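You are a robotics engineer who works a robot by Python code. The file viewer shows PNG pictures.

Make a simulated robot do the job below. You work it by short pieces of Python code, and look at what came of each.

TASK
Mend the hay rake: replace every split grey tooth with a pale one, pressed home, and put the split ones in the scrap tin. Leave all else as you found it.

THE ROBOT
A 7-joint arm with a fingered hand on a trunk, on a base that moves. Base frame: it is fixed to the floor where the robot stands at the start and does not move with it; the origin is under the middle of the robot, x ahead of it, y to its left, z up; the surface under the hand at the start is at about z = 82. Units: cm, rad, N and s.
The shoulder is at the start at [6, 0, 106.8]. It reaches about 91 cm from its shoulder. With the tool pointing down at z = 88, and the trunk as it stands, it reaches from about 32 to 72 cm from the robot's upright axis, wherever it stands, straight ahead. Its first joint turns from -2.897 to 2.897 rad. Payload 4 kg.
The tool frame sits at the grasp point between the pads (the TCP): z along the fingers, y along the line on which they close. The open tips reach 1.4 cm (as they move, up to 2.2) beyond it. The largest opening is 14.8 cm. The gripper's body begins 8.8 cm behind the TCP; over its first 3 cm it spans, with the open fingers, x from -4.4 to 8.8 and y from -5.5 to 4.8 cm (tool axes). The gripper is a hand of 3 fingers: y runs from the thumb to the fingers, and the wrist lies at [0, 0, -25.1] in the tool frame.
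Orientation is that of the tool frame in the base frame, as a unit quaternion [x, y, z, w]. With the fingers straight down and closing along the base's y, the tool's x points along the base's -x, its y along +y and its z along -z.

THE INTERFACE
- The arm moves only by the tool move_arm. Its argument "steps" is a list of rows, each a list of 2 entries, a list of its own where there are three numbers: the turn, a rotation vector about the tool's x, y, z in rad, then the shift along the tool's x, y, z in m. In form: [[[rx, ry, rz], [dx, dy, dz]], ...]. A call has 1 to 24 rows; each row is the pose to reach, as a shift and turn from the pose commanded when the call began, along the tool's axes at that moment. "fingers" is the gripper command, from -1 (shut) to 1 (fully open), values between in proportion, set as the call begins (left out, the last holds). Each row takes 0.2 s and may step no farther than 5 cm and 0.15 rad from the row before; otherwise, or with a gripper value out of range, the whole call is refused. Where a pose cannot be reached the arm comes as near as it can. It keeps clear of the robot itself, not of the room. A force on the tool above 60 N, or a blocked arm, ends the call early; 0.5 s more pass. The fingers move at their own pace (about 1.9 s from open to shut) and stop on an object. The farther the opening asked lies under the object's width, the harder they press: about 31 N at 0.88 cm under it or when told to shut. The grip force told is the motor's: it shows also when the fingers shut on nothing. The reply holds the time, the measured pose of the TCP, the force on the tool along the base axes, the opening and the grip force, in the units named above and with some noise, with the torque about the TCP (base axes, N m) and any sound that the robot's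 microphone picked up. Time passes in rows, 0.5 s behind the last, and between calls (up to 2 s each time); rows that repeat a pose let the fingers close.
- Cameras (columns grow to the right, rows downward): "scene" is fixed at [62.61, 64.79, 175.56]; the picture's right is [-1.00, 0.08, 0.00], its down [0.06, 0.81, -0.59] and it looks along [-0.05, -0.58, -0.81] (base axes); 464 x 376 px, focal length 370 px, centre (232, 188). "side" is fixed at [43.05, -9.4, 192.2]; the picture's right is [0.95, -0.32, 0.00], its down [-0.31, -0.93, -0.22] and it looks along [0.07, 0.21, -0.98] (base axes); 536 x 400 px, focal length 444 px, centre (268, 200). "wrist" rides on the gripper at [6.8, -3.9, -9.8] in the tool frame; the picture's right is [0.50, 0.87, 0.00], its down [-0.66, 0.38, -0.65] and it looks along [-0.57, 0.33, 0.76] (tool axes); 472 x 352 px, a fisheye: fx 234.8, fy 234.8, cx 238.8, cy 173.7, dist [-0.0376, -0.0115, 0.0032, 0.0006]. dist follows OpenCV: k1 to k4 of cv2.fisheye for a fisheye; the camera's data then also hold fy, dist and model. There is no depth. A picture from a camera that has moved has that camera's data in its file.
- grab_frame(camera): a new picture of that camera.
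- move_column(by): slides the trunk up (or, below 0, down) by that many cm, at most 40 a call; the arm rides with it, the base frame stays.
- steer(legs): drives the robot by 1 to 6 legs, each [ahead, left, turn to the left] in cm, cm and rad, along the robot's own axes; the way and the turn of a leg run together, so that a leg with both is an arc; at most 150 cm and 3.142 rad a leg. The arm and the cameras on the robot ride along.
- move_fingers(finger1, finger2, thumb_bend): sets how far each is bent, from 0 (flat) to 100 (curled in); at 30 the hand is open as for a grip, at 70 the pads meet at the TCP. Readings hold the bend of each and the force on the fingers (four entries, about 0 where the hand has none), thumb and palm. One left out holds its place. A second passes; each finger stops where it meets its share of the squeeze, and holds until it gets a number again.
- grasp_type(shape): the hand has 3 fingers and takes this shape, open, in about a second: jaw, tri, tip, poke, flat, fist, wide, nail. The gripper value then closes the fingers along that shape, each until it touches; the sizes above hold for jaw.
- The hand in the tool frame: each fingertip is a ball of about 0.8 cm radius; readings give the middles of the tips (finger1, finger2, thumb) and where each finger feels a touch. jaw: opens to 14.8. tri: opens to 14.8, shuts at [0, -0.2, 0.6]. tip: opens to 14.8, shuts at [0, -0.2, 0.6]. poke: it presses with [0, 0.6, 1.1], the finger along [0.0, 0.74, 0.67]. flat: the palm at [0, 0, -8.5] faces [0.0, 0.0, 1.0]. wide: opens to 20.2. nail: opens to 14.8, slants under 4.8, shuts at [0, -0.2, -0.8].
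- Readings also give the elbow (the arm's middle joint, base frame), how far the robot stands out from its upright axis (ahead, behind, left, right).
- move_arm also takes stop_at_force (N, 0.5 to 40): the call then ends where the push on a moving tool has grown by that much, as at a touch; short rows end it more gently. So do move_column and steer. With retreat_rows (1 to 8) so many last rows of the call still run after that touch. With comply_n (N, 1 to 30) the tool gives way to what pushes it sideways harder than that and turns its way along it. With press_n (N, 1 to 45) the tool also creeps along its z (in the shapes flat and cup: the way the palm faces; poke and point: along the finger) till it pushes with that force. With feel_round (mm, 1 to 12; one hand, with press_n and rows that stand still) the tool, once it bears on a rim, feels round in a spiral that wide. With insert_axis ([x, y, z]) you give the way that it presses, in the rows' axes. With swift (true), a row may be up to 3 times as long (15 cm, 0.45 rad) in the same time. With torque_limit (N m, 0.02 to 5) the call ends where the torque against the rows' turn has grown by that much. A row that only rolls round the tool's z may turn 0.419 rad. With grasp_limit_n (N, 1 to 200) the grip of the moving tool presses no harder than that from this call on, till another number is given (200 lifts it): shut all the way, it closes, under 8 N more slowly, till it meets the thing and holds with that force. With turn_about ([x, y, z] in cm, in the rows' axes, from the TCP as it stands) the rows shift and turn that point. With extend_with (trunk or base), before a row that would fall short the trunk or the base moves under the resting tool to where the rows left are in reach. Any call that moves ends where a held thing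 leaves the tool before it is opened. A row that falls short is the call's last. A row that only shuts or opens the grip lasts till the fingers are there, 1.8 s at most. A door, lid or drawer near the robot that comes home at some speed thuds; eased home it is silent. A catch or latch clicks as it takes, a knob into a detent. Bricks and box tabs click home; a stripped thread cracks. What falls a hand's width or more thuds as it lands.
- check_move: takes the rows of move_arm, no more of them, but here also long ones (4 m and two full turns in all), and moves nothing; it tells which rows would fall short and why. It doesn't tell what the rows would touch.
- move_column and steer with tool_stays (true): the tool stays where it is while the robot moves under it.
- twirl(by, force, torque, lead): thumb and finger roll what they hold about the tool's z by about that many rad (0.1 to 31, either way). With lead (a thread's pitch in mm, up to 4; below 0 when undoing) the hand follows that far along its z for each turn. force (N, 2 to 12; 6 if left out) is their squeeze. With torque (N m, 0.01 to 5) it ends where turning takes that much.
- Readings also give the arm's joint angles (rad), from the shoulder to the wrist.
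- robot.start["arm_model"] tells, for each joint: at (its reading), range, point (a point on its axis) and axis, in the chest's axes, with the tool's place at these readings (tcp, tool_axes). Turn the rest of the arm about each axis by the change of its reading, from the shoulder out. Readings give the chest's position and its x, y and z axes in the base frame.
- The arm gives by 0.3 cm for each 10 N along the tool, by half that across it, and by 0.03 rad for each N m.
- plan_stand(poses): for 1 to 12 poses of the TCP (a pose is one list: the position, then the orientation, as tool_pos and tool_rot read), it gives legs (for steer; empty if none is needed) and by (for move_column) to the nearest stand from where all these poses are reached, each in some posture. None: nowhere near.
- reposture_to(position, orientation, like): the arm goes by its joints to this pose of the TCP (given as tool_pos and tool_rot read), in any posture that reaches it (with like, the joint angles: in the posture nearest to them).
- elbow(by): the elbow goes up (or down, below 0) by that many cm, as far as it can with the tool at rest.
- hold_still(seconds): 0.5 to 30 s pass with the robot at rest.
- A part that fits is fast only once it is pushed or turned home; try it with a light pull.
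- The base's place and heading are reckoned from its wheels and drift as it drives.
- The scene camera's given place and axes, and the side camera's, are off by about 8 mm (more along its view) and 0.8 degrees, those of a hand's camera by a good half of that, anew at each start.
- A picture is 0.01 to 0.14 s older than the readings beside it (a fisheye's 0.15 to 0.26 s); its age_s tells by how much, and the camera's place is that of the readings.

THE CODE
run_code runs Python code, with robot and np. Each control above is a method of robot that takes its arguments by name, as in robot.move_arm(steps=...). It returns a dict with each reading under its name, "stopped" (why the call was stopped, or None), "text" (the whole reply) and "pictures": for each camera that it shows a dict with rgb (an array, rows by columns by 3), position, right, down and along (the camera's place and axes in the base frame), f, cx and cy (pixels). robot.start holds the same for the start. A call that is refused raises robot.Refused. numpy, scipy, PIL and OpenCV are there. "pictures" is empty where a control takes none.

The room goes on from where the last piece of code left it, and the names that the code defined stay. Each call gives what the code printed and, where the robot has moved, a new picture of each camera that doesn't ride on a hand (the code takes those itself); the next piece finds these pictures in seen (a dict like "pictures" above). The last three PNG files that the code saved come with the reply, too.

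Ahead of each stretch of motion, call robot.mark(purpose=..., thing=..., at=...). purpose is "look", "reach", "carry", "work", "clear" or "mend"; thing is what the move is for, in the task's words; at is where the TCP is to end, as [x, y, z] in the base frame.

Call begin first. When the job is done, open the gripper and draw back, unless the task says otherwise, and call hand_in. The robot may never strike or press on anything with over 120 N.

Request:
begin()

```text
The code runs in /workdir/runs/start0.
t: 0.0
tool_pos: [40.8, -20.58, 120.49]
tool_rot: [0.0, 1.0, 0.0, -0.001]
ft_force: [0.1, 0.1, 0.3]
moment: [0.01, 0.01, 0.01]
finger_gap: 14.78
finger_force: 0.1
shape: jaw
bend: [30.0, 30.0, 30.0]
finger forces: [0.0, 0.1, 0.0, 0.0, 0.0, 0.0]
fingertips: [[7.09, 4.13, 0.59], [-7.07, 4.11, 0.51], [0.0, -8.19, 0.66]]
joint angles: [0.527, 0.145, -0.005, 1.351, 0.0, 1.646, -2.103]
elbow: [13.47, -3.9, 139.45]
trunk travel left (down, up): [-50.3, 8.7]
robot x, y, heading: [-0.15, -0.09, -0.003]
stands out: [49.1, 28.5, 32.7, 29.6]
chest position: [-0.03, 0.08, 106.79]
chest axes: [[1.0, 0.0, 0.0], [0.0, 1.0, 0.0], [0.0, 0.0, 1.0]]
at 0 s; pictures: scene, side
```

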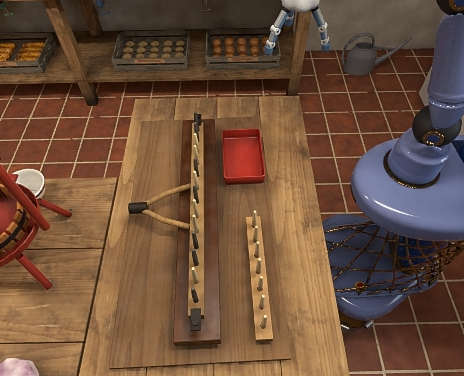

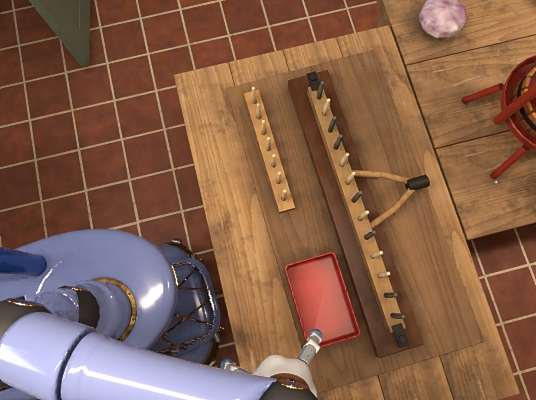

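```python
import numpy as np, cv2
from PIL import Image
s=robot.start
print(s.keys())
for k,v in s['pictures'].items():
    print(k,{a:(b if a!='rgb' else b.shape) for a,b in v.items()})
print(s['arm_model'])
def crop(p,box,sc,name):
    im=Image.fromarray(p['rgb'] if isinstance(p,dict) else p).crop(box)
    im=im.resize((int(im.width*sc),int(im.height*sc)),Image.BICUBIC); im.save(name)
crop(s['pictures']['scene'],(120,100,300,360),5,'a.png')
crop(s['pictures']['side'],(230,55,440,365),4,'b.png')
w=robot.grab_frame(camera='wrist')
print(w.keys(), w['text'])
pw=w['pictures']['wrist']
print({a:(b if a!='rgb' else b.shape) for a,b in pw.items()})
crop(pw,(0,0,472,352),2.5,'c.png')
```

```text
dict_keys(['stopped', 'text', 't', 'tool_pos', 'tool_rot', 'ft_force', 'moment', 'finger_gap', 'finger_force', 'shape', 'bend', 'finger forces', 'fingertips', 'joint angles', 'elbow', 'trunk travel left (down, up)', 'robot x, y, heading', 'stands out', 'chest position', 'chest axes', 'pictures', 'arm_model'])
scene {'position': array([ 62.61,  64.79, 175.56]), 'right': array([-0.997 ,  0.0769,  0.    ]), 'down': array([ 0.0623,  0.8078, -0.5861]), 'along': array([-0.0451, -0.5844, -0.8102]), 'f': 370.5, 'cx': 232.0, 'cy': 188.0, 'age_s': 0.082, 'rgb': (376, 464, 3)}
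wrist {'position': array([ 34.11, -24.5 , 130.44]), 'right': array([-0.5008,  0.8656,  0.0012]), 'down': array([0.6557, 0.3785, 0.6532]), 'along': array([ 0.565 ,  0.3279, -0.7571]), 'f': 234.8, 'cx': 238.8, 'cy': 173.7, 'fy': 234.8, 'dist': array([-0.0376, -0.0115,  0.0032,  0.0006]), 'model': 'fisheye', 'age_s': 0.158, 'rgb': (352, 472, 3)}
side {'position': array([ 43.05,  -9.4 , 192.2 ]), 'right': array([ 0.9487, -0.3163,  0.    ]), 'down': array([-0.3085, -0.9252, -0.2209]), 'along': array([ 0.0699,  0.2096, -0.9753]), 'f': 443.6, 'cx': 268.0, 'cy': 200.0, 'age_s': 0.088, 'rgb': (400, 536, 3)}
{'at': [0.52761, 0.14556, -0.00506, 1.35106, 0.00052, 1.64497, -2.10365], 'range': [[-2.86234, 2.86234], [-1.46608, 2.05949], [-2.56563, 2.56563], [0.03491, 2.56563], [-2.86234, 2.86234], [-2.00713, 2.00713], [-3.00197, 3.00197]], 'point': [[6.0, 0.0, -16.17], [6.0, 0.0, 0.02], [7.26, -0.74, 10.01], [13.33, -4.3, 32.79], [21.98, -9.4, 37.2], [40.88, -20.53, 38.83], [40.87, -20.54, 31.83]], 'axis': [[0.0, 0.0, -1.0], [0.5035, 0.864, 0.0], [0.1253, -0.073, 0.9894], [0.5079, 0.8614, -0.0007], [0.8591, -0.5064, 0.0742], [0.5079, 0.8614, -0.0002], [-0.0001, -0.0002, -1.0]], 'slides': [False, False, False, False, False, False, False], 'tcp': [40.87, -20.54, 13.77], 'tool_axes': [[-1.0, -0.0001, 0.0001], [-0.0001, 1.0, -0.0002], [-0.0001, -0.0002, -1.0]]}
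dict_keys(['stopped', 'text', 'taken', 'pictures']) taken
{'position': array([ 34.11, -24.5 , 130.44]), 'right': array([-0.5008,  0.8656,  0.0012]), 'down': array([0.6557, 0.3785, 0.6532]), 'along': array([ 0.565 ,  0.3279, -0.7571]), 'f': 234.8, 'cx': 238.8, 'cy': 173.7, 'fy': 234.8, 'dist': array([-0.0376, -0.0115,  0.0032,  0.0006]), 'model': 'fisheye', 'age_s': 0.158, 'rgb': (352, 472, 3)}
at 0 s; pictures: a.png, b.png, c.png
```

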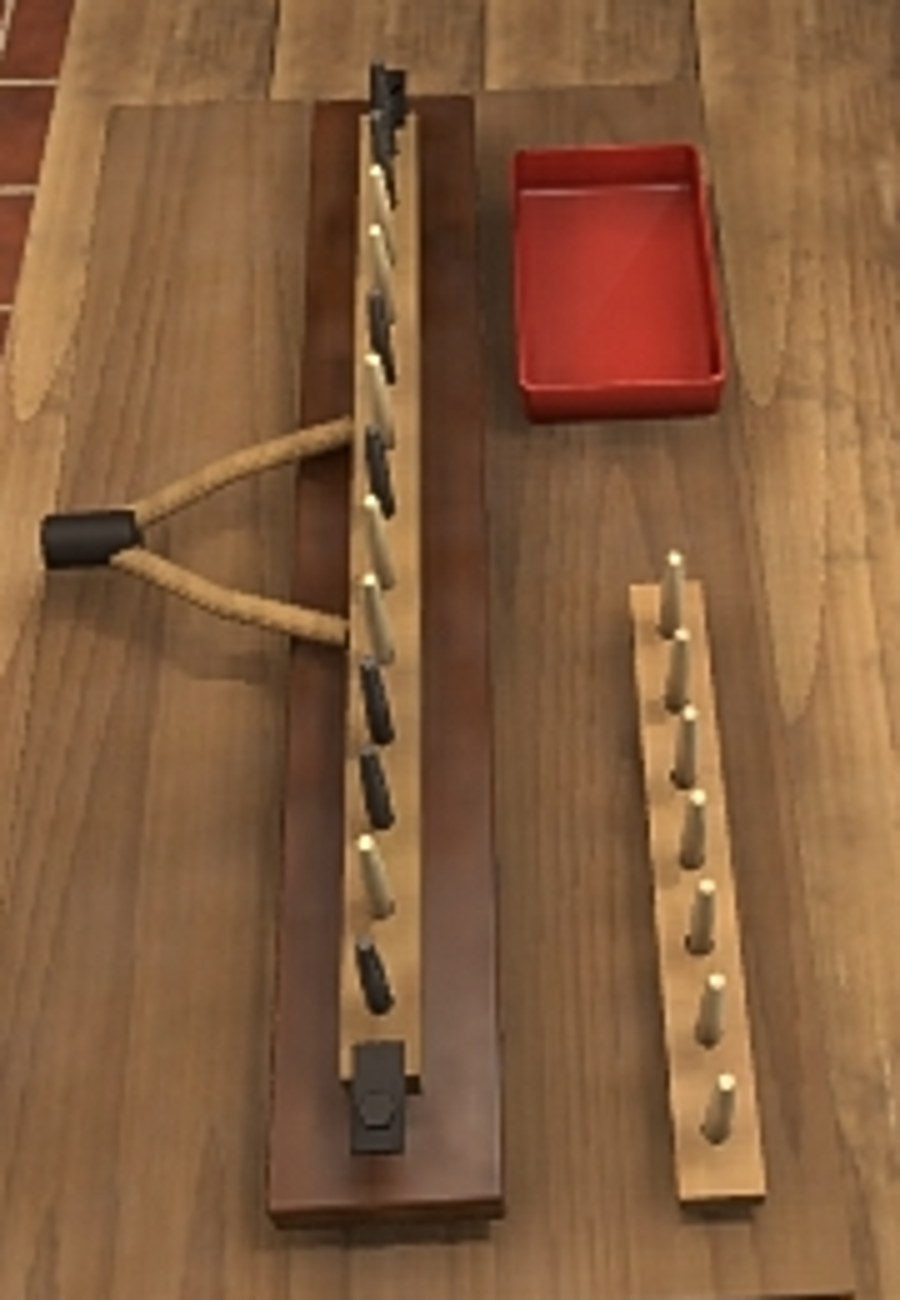

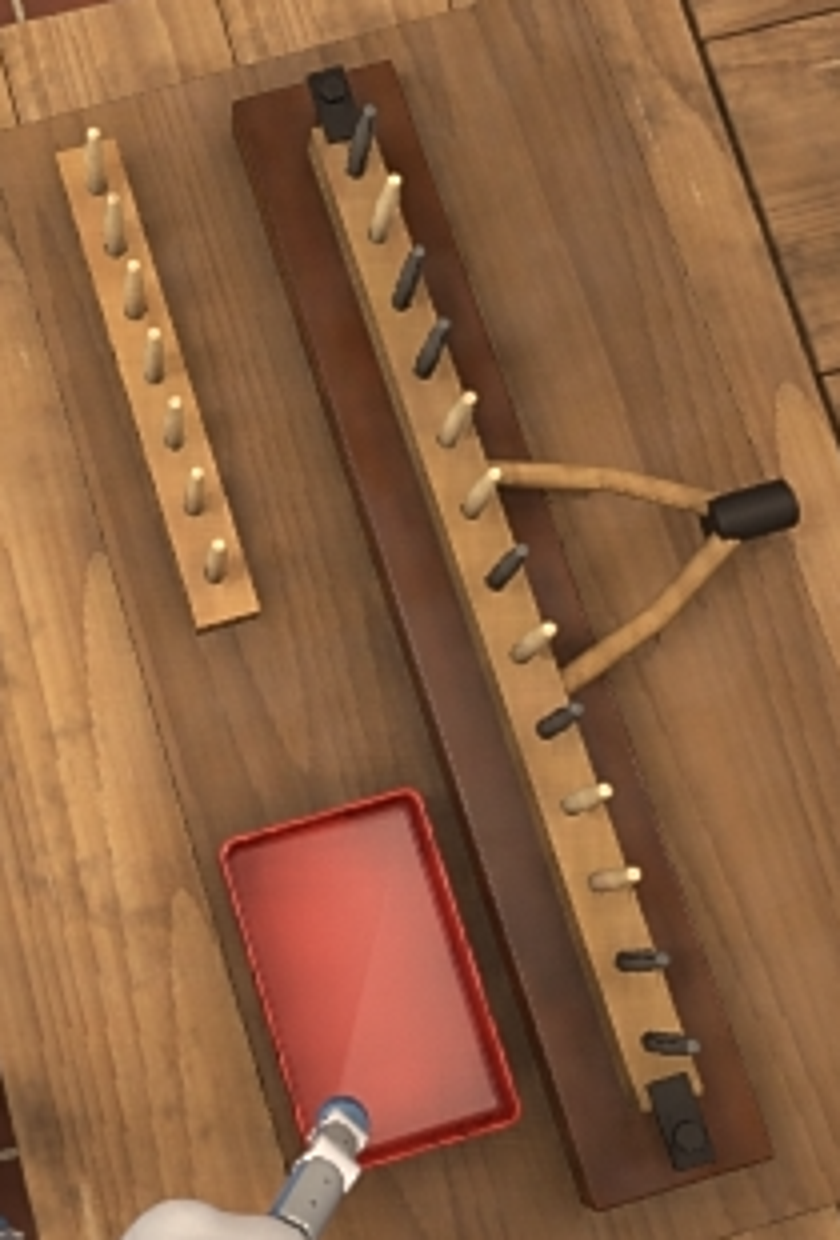

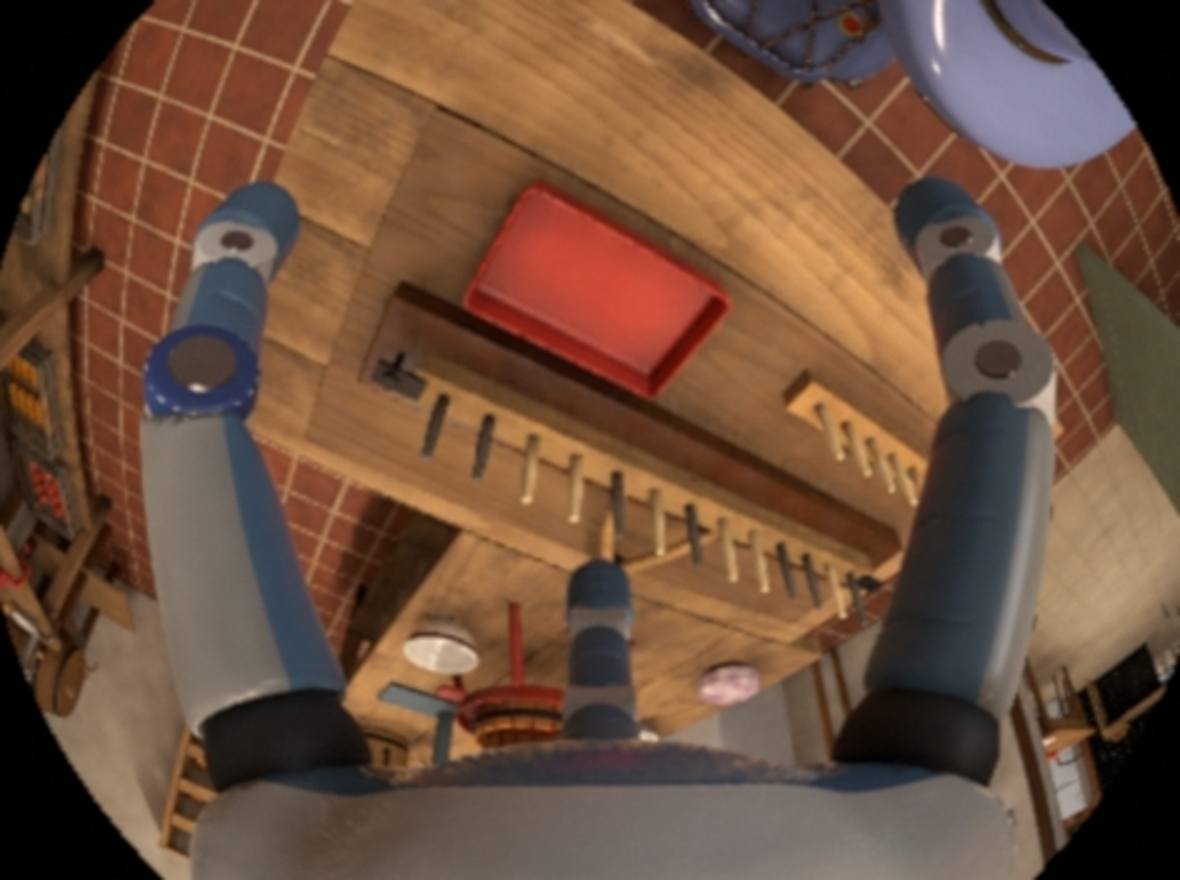

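```python
def avg(cam,n=8):
    fr=[robot.grab_frame(camera=cam)['pictures'][cam] for _ in range(n)]
    p=dict(fr[-1]); p['rgb']=np.clip(np.mean([f['rgb'].astype(float) for f in fr],0)+.5,0,255).astype(np.uint8)
    p['sd']=np.std([f['rgb'].astype(float) for f in fr],0).mean()
    return p
S0={c:avg(c) for c in ['scene','side','wrist']}
print([S0[c]['sd'] for c in S0])
from PIL import ImageDraw
def gcrop(p,box,sc,name,step=10,pts=None,gamma=1.0):
    a=p['rgb'] if isinstance(p,dict) else p
    if gamma!=1: a=(255*(a/255.)**gamma).astype(np.uint8)
    im=Image.fromarray(a).crop(box)
    im=im.resize((int(im.width*sc),int(im.height*sc)),Image.BICUBIC)
    d=ImageDraw.Draw(im)
    if step:
        for x in range((box[0]//step+1)*step,box[2],step):
            X=(x-box[0])*sc; d.line([(X,0),(X,8)],fill=(0,255,255)); d.text((X+2,8),str(x),fill=(0,255,255))
        for y in range((box[1]//step+1)*step,box[3],step):
            Y=(y-box[1])*sc; d.line([(0,Y),(8,Y)],fill=(0,255,255)); d.text((10,Y-5),str(y),fill=(0,255,255))
    if pts is not None:
        for q in pts:
            X=(q[0]-box[0])*sc;Y=(q[1]-box[1])*sc
            d.line([(X-4,Y),(X+4,Y)],fill=(0,255,0)); d.line([(X,Y-4),(X,Y+4)],fill=(0,255,0))
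    if name: im.save(name)
    return im
gcrop(S0['scene'],(175,200,285,350),8,'a.png',gamma=.8)
gcrop(S0['side'],(240,65,380,215),8,'b.png',gamma=.8)
gcrop(S0['wrist'],(140,130,380,270),5,'c.png',gamma=.8)
```

```text
[np.float64(0.6895959336971997), np.float64(0.758860683814815), np.float64(3.850612428651877)]
at 0 s; pictures: a.png, b.png, c.png
```

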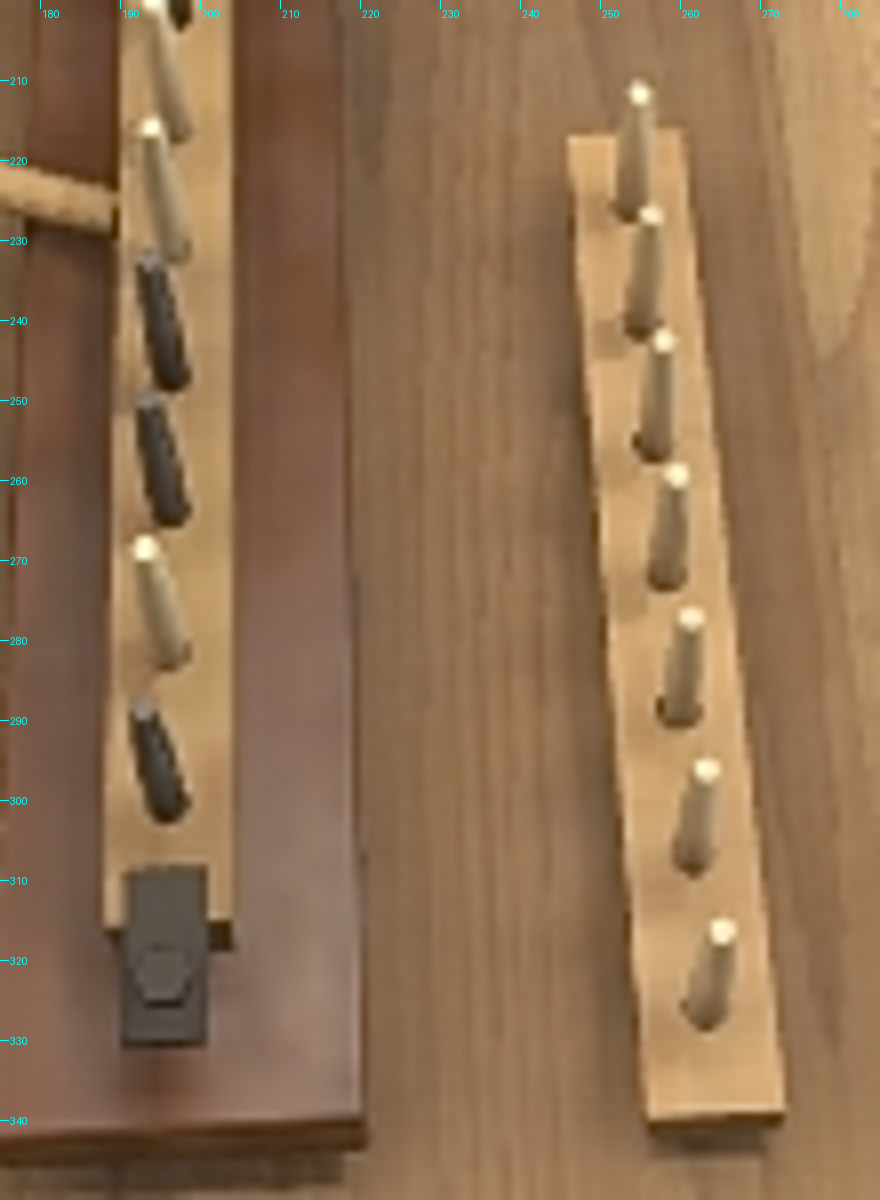

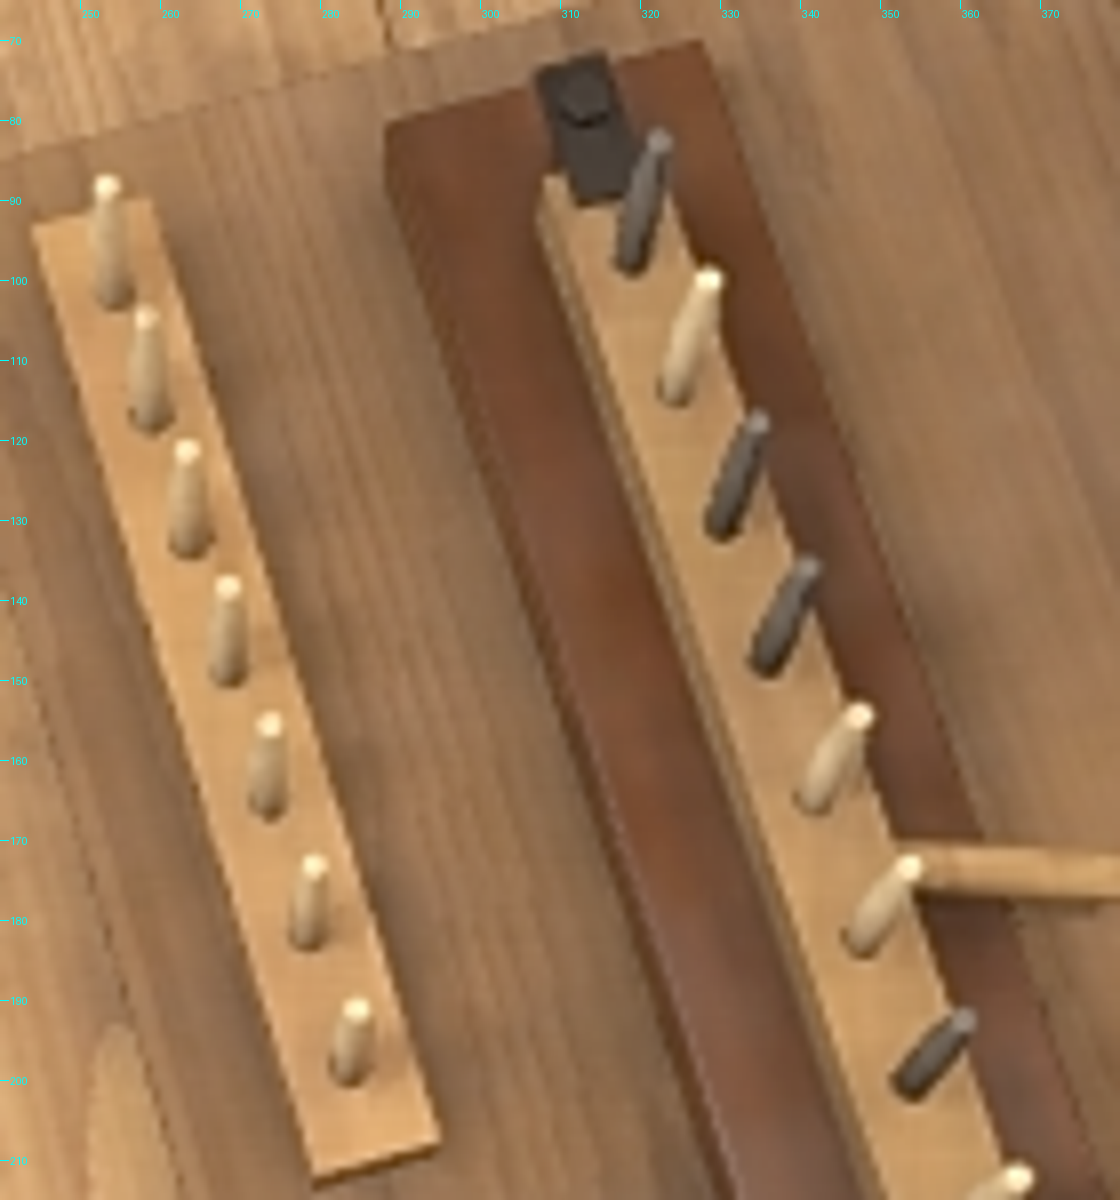

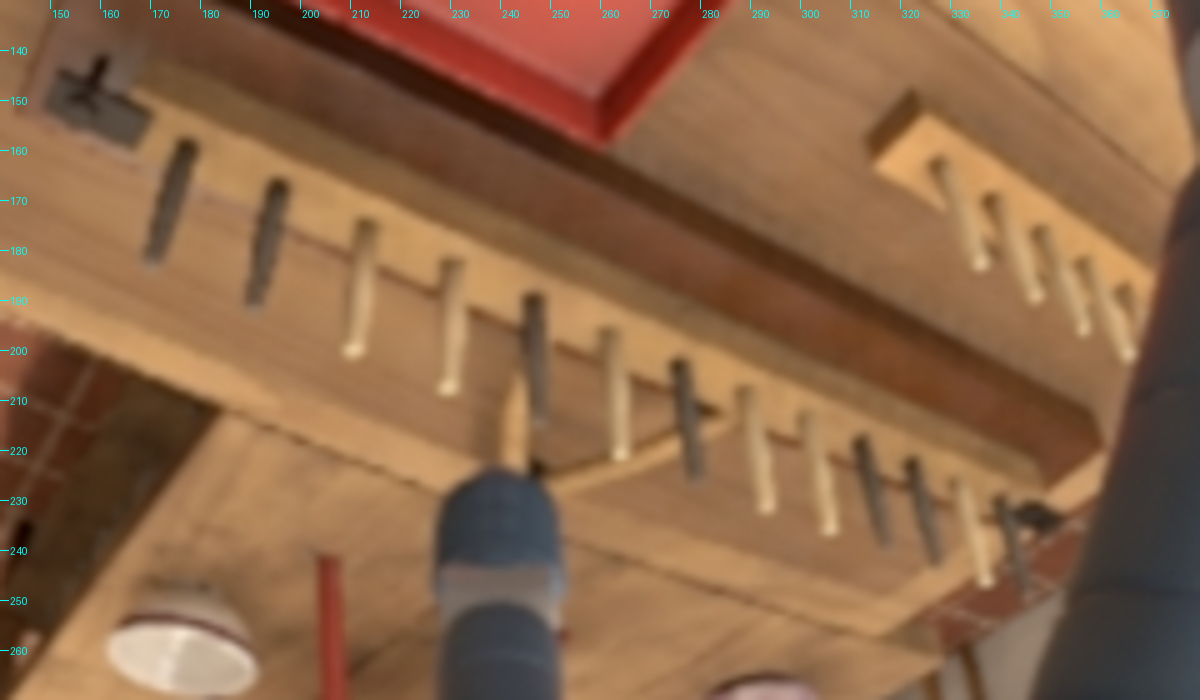

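```python
from scipy.spatial.transform import Rotation as Rot
from scipy.optimize import least_squares
def camR(p):
    R=np.array([p['right'],p['down'],p['along']],float)
    u,_,v=np.linalg.svd(R); return u@v
def proj(p,X):
    X=np.atleast_2d(X).astype(float); c=(X-p['position'])@camR(p).T
    if p.get('model')=='fisheye':
        r=np.hypot(c[:,0],c[:,1]); th=np.arctan2(r,c[:,2]); k=p['dist']
        td=th*(1+k[0]*th**2+k[1]*th**4+k[2]*th**6+k[3]*th**8); s_=td/np.maximum(r,1e-9)
        return np.c_[p['f']*c[:,0]*s_+p['cx'],p['fy']*c[:,1]*s_+p['cy']]
    return np.c_[p['f']*c[:,0]/c[:,2]+p['cx'],p['f']*c[:,1]/c[:,2]+p['cy']]
def ray(p,uv):
    x=(uv[0]-p['cx'])/p['f']; y=(uv[1]-p['cy'])/p.get('fy',p['f'])
    if p.get('model')=='fisheye':
        td=np.hypot(x,y); th=td; k=p['dist']
        for _ in range(30): th=td/(1+k[0]*th**2+k[1]*th**4+k[2]*th**6+k[3]*th**8)
        d=np.array([np.sin(th)*x/td,np.sin(th)*y/td,np.cos(th)])
    else: d=np.array([x,y,1.]); d/=np.linalg.norm(d)
    return camR(p).T@d
def onz(p,uv,z):
    d=ray(p,uv); return p['position']+d*(z-p['position'][2])/d[2]
def tri(obs):
    A=np.zeros((3,3));b=np.zeros(3)
    for p,uv in obs:
        d=ray(p,uv);M=np.eye(3)-np.outer(d,d);A+=M;b+=M@p['position']
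    X=np.linalg.solve(A,b)
    return X,[np.round(proj(p,X)[0]-uv,1) for p,uv in obs]
def bright(p,uv,r=2.5,fr=0.5):
    g=p['rgb'].astype(float)[:,:,1:].mean(2); G=cv2.resize(g,None,fx=4,fy=4,interpolation=cv2.INTER_CUBIC)
    uv=np.array(uv,float)
    for _ in range(3):
        x0,y0=int(uv[0]*4),int(uv[1]*4);R=int(r*4)
        w=G[y0-R:y0+R+1,x0-R:x0+R+1]; yy,xx=np.mgrid[y0-R:y0+R+1,x0-R:x0+R+1]
        m=np.hypot(xx-x0,yy-y0)<=R
        t=np.median(w[m])+fr*(w[m].max()-np.median(w[m])); ww=np.clip(w-t,0,None)*m
        uv=np.array([(ww*(xx+.5)).sum(),(ww*(yy+.5)).sum()])/ww.sum()/4
    return uv
# teeth numbered 0..12 from +y end to -y end
A=lambda x,y:(120+x/5,100+y/5)
B=lambda x,y:(230+x/4,55+y/4)
C=lambda x,y:(140+x/5,130+y/5)
sc_t={1:A(366,843),4:A(370,580),5:A(371,500),7:A(373,360),9:A(375,231),10:A(376,170)}
si_t={1:B(394,181),4:B(470,399),5:B(494,474),7:B(549,629),9:B(605,791),10:B(633,874)}
wr_t={1:C(986,581),4:C(829,529),5:C(767,508),7:C(621,455),9:C(448,388),10:C(353,350)}
sc_r=[A(726,1082),A(716,980),A(707,886),A(697,796),A(689,712),A(681,635),A(674,558)]
si_r=[B(93,133),B(113,198),B(133,266),B(154,333),B(175,402),B(197,473),B(218,545)]
wr_r={6:C(982,264),5:C(1036,297),4:C(1083,329),3:C(1129,355)}
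obs={}
for i in sc_t: obs['t%d'%i]={'scene':bright(S0['scene'],sc_t[i]),'side':bright(S0['side'],si_t[i]),'wrist':bright(S0['wrist'],wr_t[i])}
for i in range(7):
    obs['r%d'%i]={'scene':bright(S0['scene'],sc_r[i]),'side':bright(S0['side'],si_r[i])}
    if i in wr_r: obs['r%d'%i]['wrist']=bright(S0['wrist'],wr_r[i])
np.set_printoptions(precision=2,suppress=True,linewidth=150)
for k,o in obs.items():
    print(k,{c:np.round(v,1).tolist() for c,v in o.items()})
    print('    ',tri([(S0[c],o[c]) for c in ['scene','side']]),tri([(S0[c],o[c]) for c in o]))
gcrop(S0['scene'],(175,105,285,225),8,'a.png',gamma=.8)
gcrop(S0['side'],(280,200,430,365),7,'b.png',gamma=.8)
gcrop(S0['scene'],(250,0,350,70),10,'c.png',gamma=.8)
```

```text
t1 {'scene': [193.1, 268.6], 'side': [328.7, 100.0], 'wrist': [337.1, 245.8]}
     (array([69.77, 29.43, 96.76]), [array([-4.5, -1.1]), array([-4.5,  0.7])]) (array([69.54, 29.58, 96.89]), [array([-3.5, -0.8]), array([-5.6,  0.2]), array([-1.5,  0.6])])
t4 {'scene': [194.0, 215.9], 'side': [347.6, 154.4], 'wrist': [306.2, 235.3]}
     (array([69.24, 15.55, 96.95]), [array([-3.8, -1. ]), array([-4.3,  0.6])]) (array([69.04, 15.72, 97.08]), [array([-3. , -0.7]), array([-5.3,  0. ]), array([-1.6,  0.6])])
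t5 {'scene': [194.2, 200.2], 'side': [353.8, 173.3], 'wrist': [293.6, 230.9]}
     (array([69.03, 10.95, 97.1 ]), [array([-3.4, -0.9]), array([-4.1,  0.6])]) (array([68.85, 11.1 , 97.17]), [array([-2.7, -0.6]), array([-5. ,  0.1]), array([-1.5,  0.6])])
t7 {'scene': [194.8, 171.9], 'side': [367.3, 212.1], 'wrist': [264.2, 220.7]}
     (array([68.68,  1.77, 97.15]), [array([-3.2, -0.9]), array([-4.1,  0.5])]) (array([68.55,  1.94, 97.28]), [array([-2.7, -0.7]), array([-4.8, -0.1]), array([-1.2,  0.3])])
t9 {'scene': [195.1, 146.1], 'side': [381.2, 252.6], 'wrist': [229.8, 207.4]}
     (array([68.34, -7.43, 97.34]), [array([-2.7, -0.8]), array([-3.8,  0.5])]) (array([68.23, -7.27, 97.4 ]), [array([-2.3, -0.5]), array([-4.4, -0.1]), array([-1.3,  0.4])])
t10 {'scene': [195.2, 134.2], 'side': [388.5, 273.5], 'wrist': [210.9, 199.8]}
     (array([ 68.17, -12.01,  97.42]), [array([-2.5, -0.7]), array([-3.7,  0.4])]) (array([ 68.07, -11.84,  97.47]), [array([-2.2, -0.5]), array([-4.4, -0.2]), array([-1.4,  0.4])])
r0 {'scene': [265.3, 316.3], 'side': [253.1, 88.2]}
     (array([54.48, 40.07, 92.54]), [array([-5.3, -1.1]), array([-4.8,  0.1])]) (array([54.48, 40.07, 92.54]), [array([-5.3, -1.1]), array([-4.8,  0.1])])
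r1 {'scene': [263.3, 296.1], 'side': [257.8, 104.9]}
     (array([54.26, 35.52, 92.52]), [array([-4.7, -1. ]), array([-4.5,  0.1])]) (array([54.26, 35.52, 92.52]), [array([-4.7, -1. ]), array([-4.5,  0.1])])
r2 {'scene': [261.4, 277.1], 'side': [263.3, 121.3]}
     (array([54.15, 31.01, 92.67]), [array([-4.7, -0.9]), array([-4.6,  0.2])]) (array([54.15, 31.01, 92.67]), [array([-4.7, -0.9]), array([-4.6,  0.2])])
r3 {'scene': [259.8, 259.3], 'side': [268.5, 138.3], 'wrist': [365.6, 200.5]}
     (array([53.99, 26.5 , 92.72]), [array([-4.5, -0.9]), array([-4.6,  0.2])]) (array([53.82, 26.54, 92.59]), [array([-3.8, -0.5]), array([-5.4,  0.5]), array([-1. ,  0.8])])
r4 {'scene': [258.0, 242.6], 'side': [273.8, 155.7], 'wrist': [356.8, 195.5]}
     (array([53.84, 21.97, 92.69]), [array([-4.2, -0.8]), array([-4.5,  0.2])]) (array([53.71, 22.01, 92.68]), [array([-3.6, -0.6]), array([-5.1,  0.2]), array([-0.9,  0.5])])
r5 {'scene': [256.4, 226.9], 'side': [279.1, 173.1], 'wrist': [347.2, 189.0]}
     (array([53.68, 17.51, 92.75]), [array([-3.9, -0.8]), array([-4.4,  0.2])]) (array([53.54, 17.54, 92.64]), [array([-3.4, -0.5]), array([-5. ,  0.4]), array([-0.9,  0.7])])
r6 {'scene': [255.0, 211.8], 'side': [284.7, 191.1], 'wrist': [336.2, 182.5]}
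     (array([53.52, 12.99, 92.83]), [array([-3.8, -0.7]), array([-4.4,  0.3])]) (array([53.41, 13.01, 92.73]), [array([-3.3, -0.5]), array([-4.9,  0.4]), array([-0.8,  0.6])])
at 0 s; pictures: a.png, b.png, c.png
```

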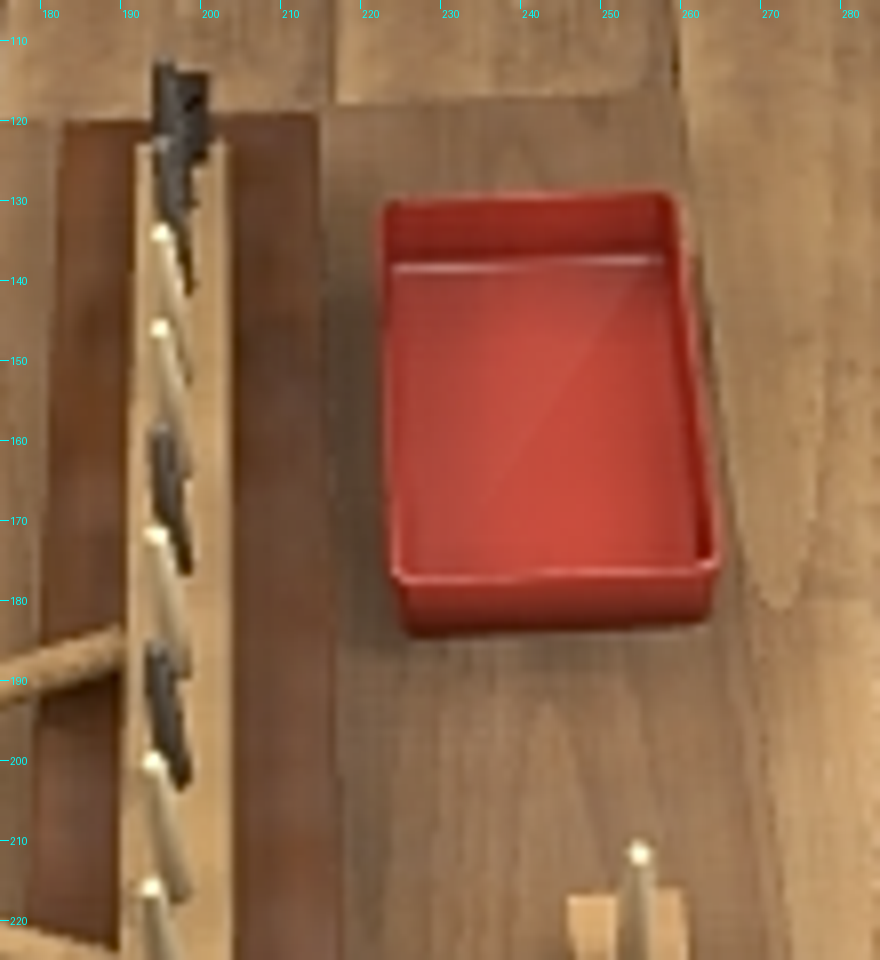

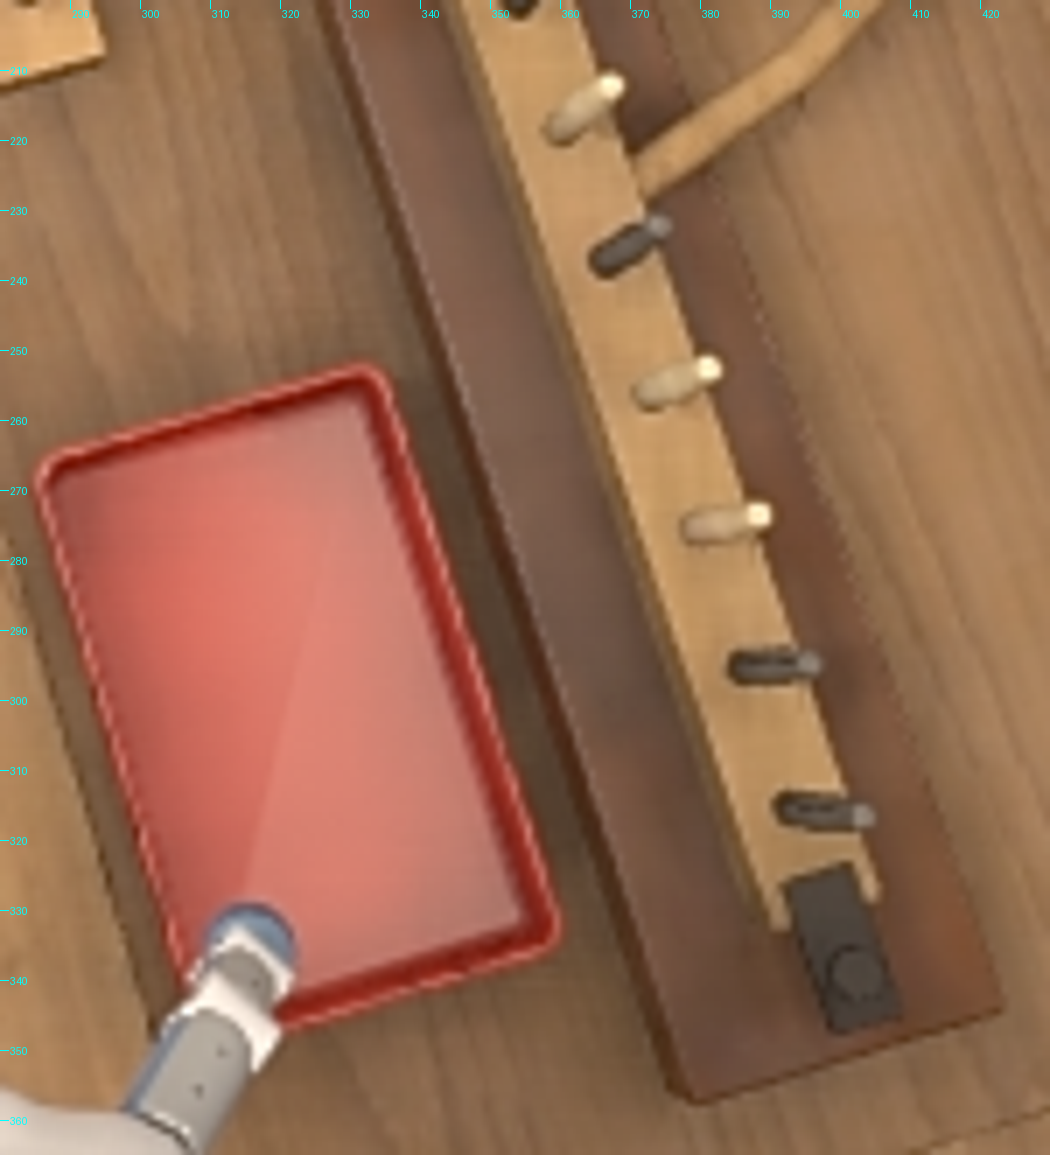

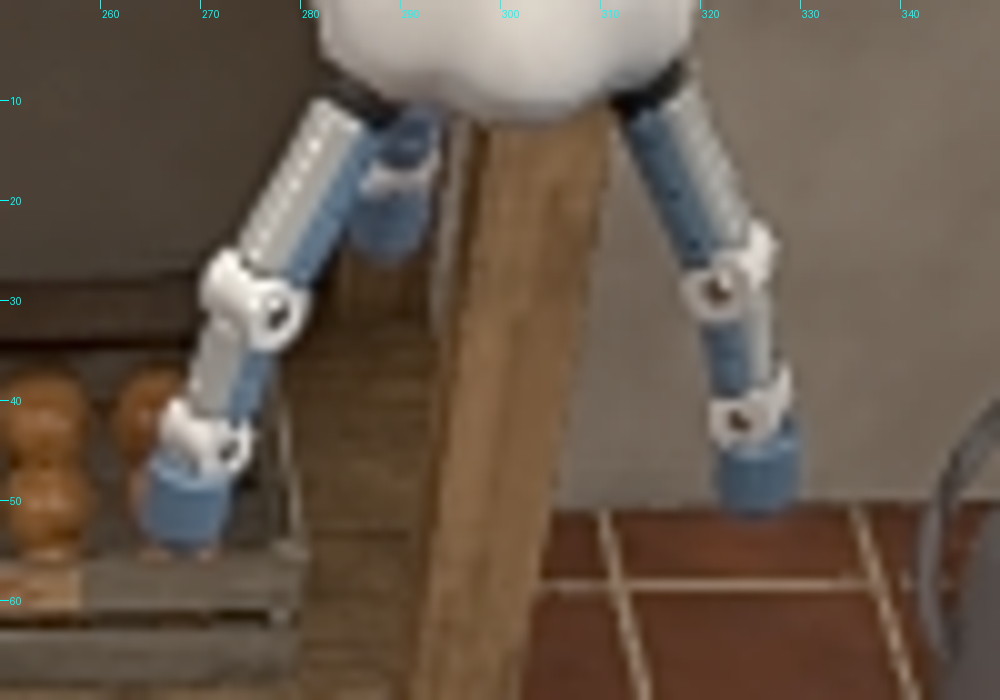

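```python
def TR(r): return np.array(r['tool_pos'],float),Rot.from_quat(r['tool_rot']).as_matrix()
P0,R0=TR(s)
ft=np.array(s['fingertips']); FT=P0+ft@R0.T
print(FT)
for c in S0: print(c,proj(S0[c],FT))
gcrop(S0['scene'],(250,0,350,70),10,'a.png',pts=proj(S0['scene'],FT))
gcrop(S0['side'],(200,310,340,400),8,'b.png',pts=proj(S0['side'],FT))
gcrop(S0['wrist'],(50,50,430,300),3,'c.png',step=20,pts=proj(S0['wrist'],FT))
Rc=camR(S0['wrist'])@R0; pc=R0.T@(S0['wrist']['position']-P0); print(Rc,pc)
```

```text
[[ 33.71 -16.45 119.91]
 [ 47.87 -16.47 119.97]
 [ 40.8  -28.77 119.83]]
scene [[321.08  50.59]
 [265.58  52.93]
 [285.48  25.29]]
side [[224.97 364.63]
 [311.57 334.5 ]
 [294.68 431.3 ]]
wrist [[372.99  96.97]
 [239.4  238.62]
 [106.47  95.68]]
[[ 0.5   0.87 -0.  ]
 [-0.65  0.38 -0.65]
 [-0.57  0.33  0.76]] [ 6.71 -3.92 -9.94]
at 0 s; pictures: a.png, b.png, c.png
```

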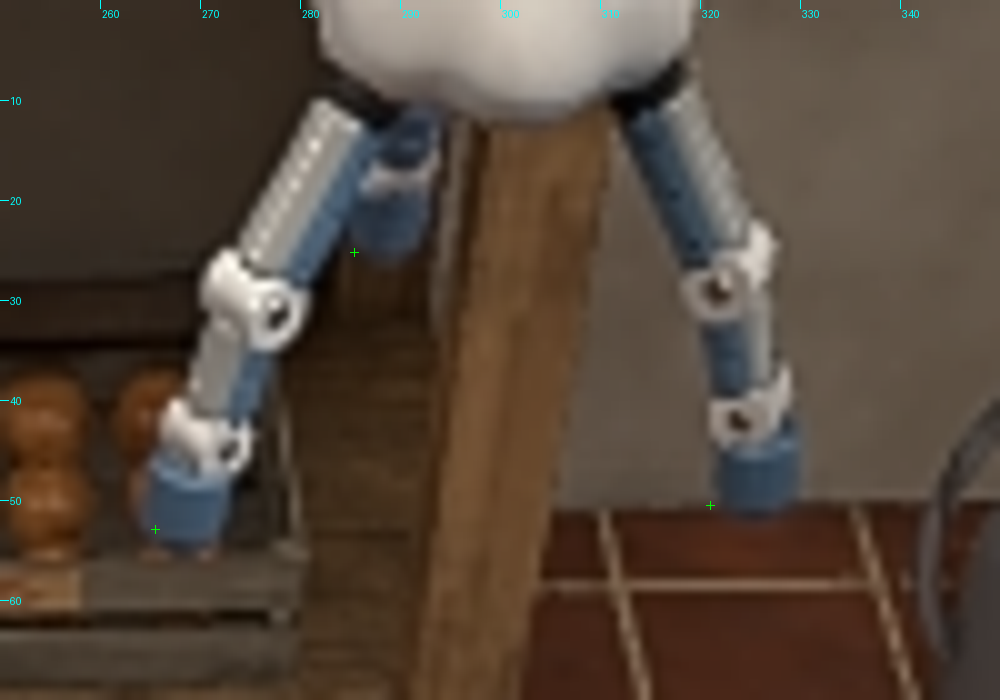

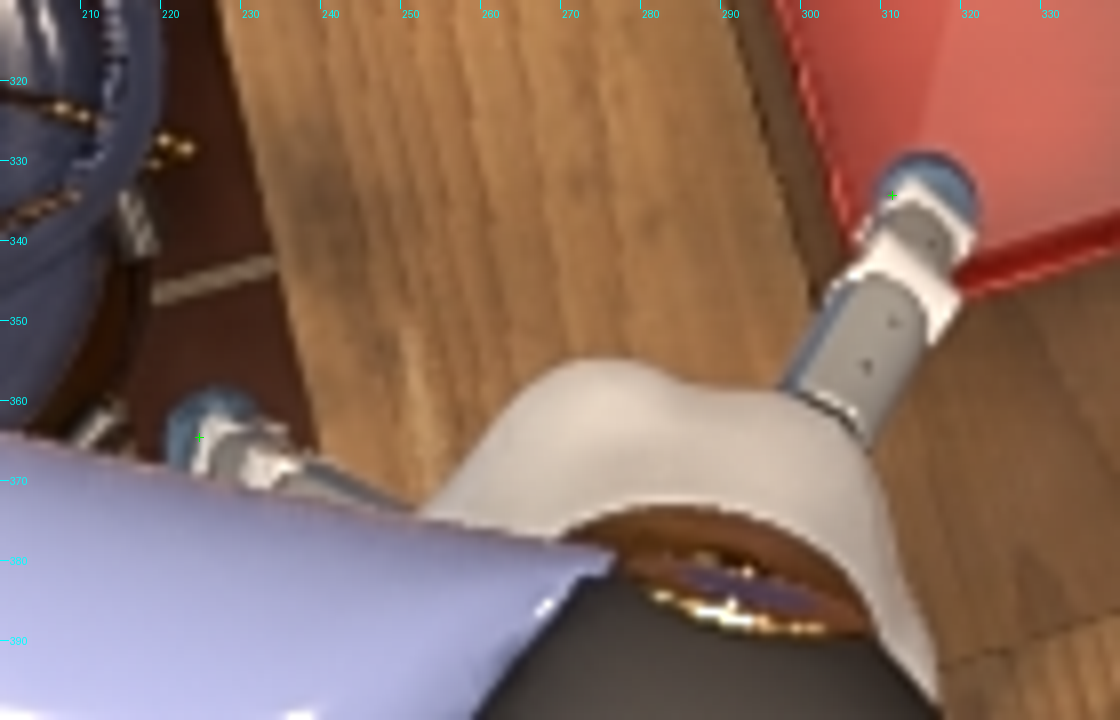

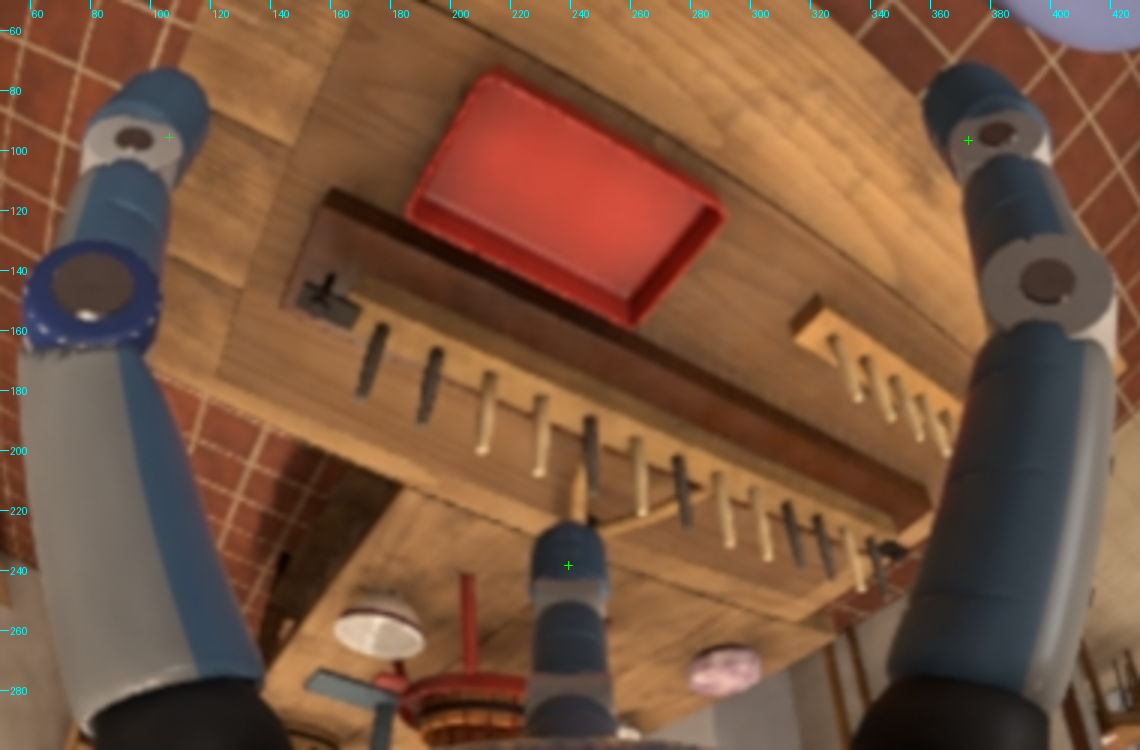

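```python
def adj(p,d):
    q=dict(p); R=camR(p); R2=Rot.from_rotvec(d[3:6]).as_matrix()@R
    q['right'],q['down'],q['along']=R2; q['position']=p['position']+R.T@d[:3]; return q
cams=['scene','side','wrist']
fobs={'scene':{0:(325.8,48),1:(268.5,51),2:(289,22.7)},'side':{0:(226.6,364.5),1:(316,335.3)},'wrist':{0:(373.5,87),1:(239.7,236),2:(104,88)}}
def model(x):
    pts={}
    for i in range(13): pts['t%d'%i]=np.array([x[0]+i*x[3],x[1]+i*x[4],x[2]])
    for i in range(7): pts['r%d'%i]=np.array([x[5]+i*x[8],x[6]+i*x[9],x[7]])
    return pts
def res(x):
    cs={c:adj(S0[c],x[10+6*j:16+6*j]) for j,c in enumerate(cams)}
    pts=model(x); r=[]
    for k,o in obs.items():
        for c,uv in o.items(): r+=list((proj(cs[c],pts[k])[0]-uv)/(0.25 if k[0]=='t' else .45))
    for c,o in fobs.items():
        for k,uv in o.items(): r+=list((proj(cs[c],FT[k])[0]-uv)/(1.0 if c!='wrist' else 3))
    for j,c in enumerate(cams):
        f=1 if c!='wrist' else .55
        r+=list(x[10+6*j:13+6*j]/(np.array([.5,.5,.9])*f))+list(x[13+6*j:16+6*j]/(0.009*f))
    return np.array(r)
x0=np.r_[70,34,97,-.18,-4.6,54.5,40,92.7,-.16,-4.5,np.zeros(18)]
o_=least_squares(res,x0); X=o_.x
print(X[:10],X[10:].reshape(3,6)*[1,1,1,57,57,57],o_.cost, len(o_.fun))
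print(np.sqrt(np.diag(np.linalg.inv(o_.jac.T@o_.jac)))[:10])
CS={c:adj(S0[c],X[10+6*j:16+6*j]) for j,c in enumerate(cams)}
PT=model(X)
for k in PT: print(k,PT[k])
a8=lambda x,y:(175+x/8,200+y/8); b8=lambda x,y:(240+x/8,65+y/8)
T=lambda u,v:tri([(CS['scene'],u),(CS['side'],v)])
print('foot t0',T(a8(168,803),b8(632,260)))
print('foot t1',T(a8(171,652),b8(676,390)))
print('foot t2',T(a8(172,510),b8(722,524)))
print('tip t0',T(a8(141,707),b8(660,142)))
print('tip t2',T(a8(147,402),b8(757,422)))
print('head corner',T(a8(233,920),b8(545,178)))
print('board corner',T(a8(367,1117),b8(385,126)))
print('rack foot r0',T(a8(706,1010),b8(114,291)))
print('rack corner',T(a8(785,1112),b8(32,229)),T(a8(646,1113),b8(151,198)),T(a8(567,136),b8(440,1141)))
a9=lambda x,y:(175+x/8,105+y/8); b7=lambda x,y:(280+x/7,200+y/7)
print('tin',T(a9(395,580),b7(375,362)),T(a9(718,570),b7(35,465)),T(a9(383,200),b7(562,938)))
print('table corner',T((291,359),(226,91)))
for uv in [(300,97),(325,240),(349,374)]: print('edge',onz(CS['scene'],uv,82))
for uv in [(174,74),(240,360)]: print('edge',onz(CS['side'],uv,82))
gcrop(S0['scene'],(280,100,464,376),4,'a.png',step=20,gamma=.7)
gcrop(S0['side'],(0,200,280,400),4,'b.png',step=20,gamma=.7)
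```

```text
[69.56 34.38 97.38 -0.13 -4.58 54.22 40.17 92.97 -0.11 -4.48] [[-0.15 -0.29  0.95  0.22  0.44 -0.07]
 [-0.16  0.28  0.11 -0.28  0.51  0.71]
 [-0.01  0.28  0.23  0.13 -0.09 -0.35]] 11.519820108270531 106
[0.28 0.35 0.24 0.02 0.03 0.26 0.38 0.25 0.02 0.03]
t0 [69.56 34.38 97.38]
t1 [69.43 29.8  97.38]
t2 [69.31 25.23 97.38]
t3 [69.18 20.65 97.38]
t4 [69.05 16.08 97.38]
t5 [68.93 11.5  97.38]
t6 [68.8   6.92 97.38]
t7 [68.68  2.35 97.38]
t8 [68.55 -2.23 97.38]
t9 [68.42 -6.8  97.38]
t10 [ 68.3  -11.38  97.38]
t11 [ 68.17 -15.95  97.38]
t12 [ 68.04 -20.53  97.38]
r0 [54.22 40.17 92.97]
r1 [54.11 35.69 92.97]
r2 [54.   31.22 92.97]
r3 [53.88 26.74 92.97]
r4 [53.77 22.26 92.97]
r5 [53.65 17.79 92.97]
r6 [53.54 13.31 92.97]
foot t0 (array([69.53, 34.38, 89.71]), [array([-0., -0.]), array([-0.,  0.])])
foot t1 (array([69.37, 29.82, 89.77]), [array([-0.1, -0. ]), array([-0.1,  0. ])])
foot t2 (array([69.26, 25.23, 89.73]), [array([-0.1, -0. ]), array([-0.1,  0. ])])
tip t0 (array([69.57, 34.37, 97.36]), [array([0.1, 0. ]), array([ 0.1, -0. ])])
tip t2 (array([69.32, 25.28, 97.3 ]), [array([0., 0.]), array([ 0., -0.])])
head corner (array([67.79, 37.87, 89.7 ]), [array([-0.3, -0.1]), array([-0.3,  0. ])])
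board corner (array([64.29, 42.71, 86.44]), [array([-0., -0.]), array([-0.,  0.])])
rack foot r0 (array([54.25, 40.27, 85.56]), [array([-0., -0.]), array([-0.,  0.])])
rack corner (array([52.35, 43.24, 85.46]), [array([-0.1, -0. ]), array([-0.1,  0. ])]) (array([56.35, 43.01, 85.65]), [array([-0.1, -0. ]), array([-0.1,  0. ])]) (array([55.44, 10.27, 85.54]), [array([0.1, 0. ]), array([ 0.1, -0. ])])
tin (array([60.61, -2.9 , 87.14]), [array([0.2, 0. ]), array([ 0.3, -0. ])]) (array([48.57, -2.67, 86.83]), [array([0., 0.]), array([ 0., -0.])]) (array([ 59.99, -22.25,  87.45]), [array([-0.1, -0. ]), array([-0.2,  0. ])])
table corner (array([48.34, 47.15, 81.99]), [array([0.3, 0.1]), array([0.2, 0. ])])
edge [ 30.   -42.38  82.  ]
edge [33.8  17.33 82.  ]
edge [35.83 51.23 82.  ]
edge [36.18 56.35 82.  ]
edge [ 31.97 -19.88  82.  ]
at 0 s; pictures: a.png, b.png
```

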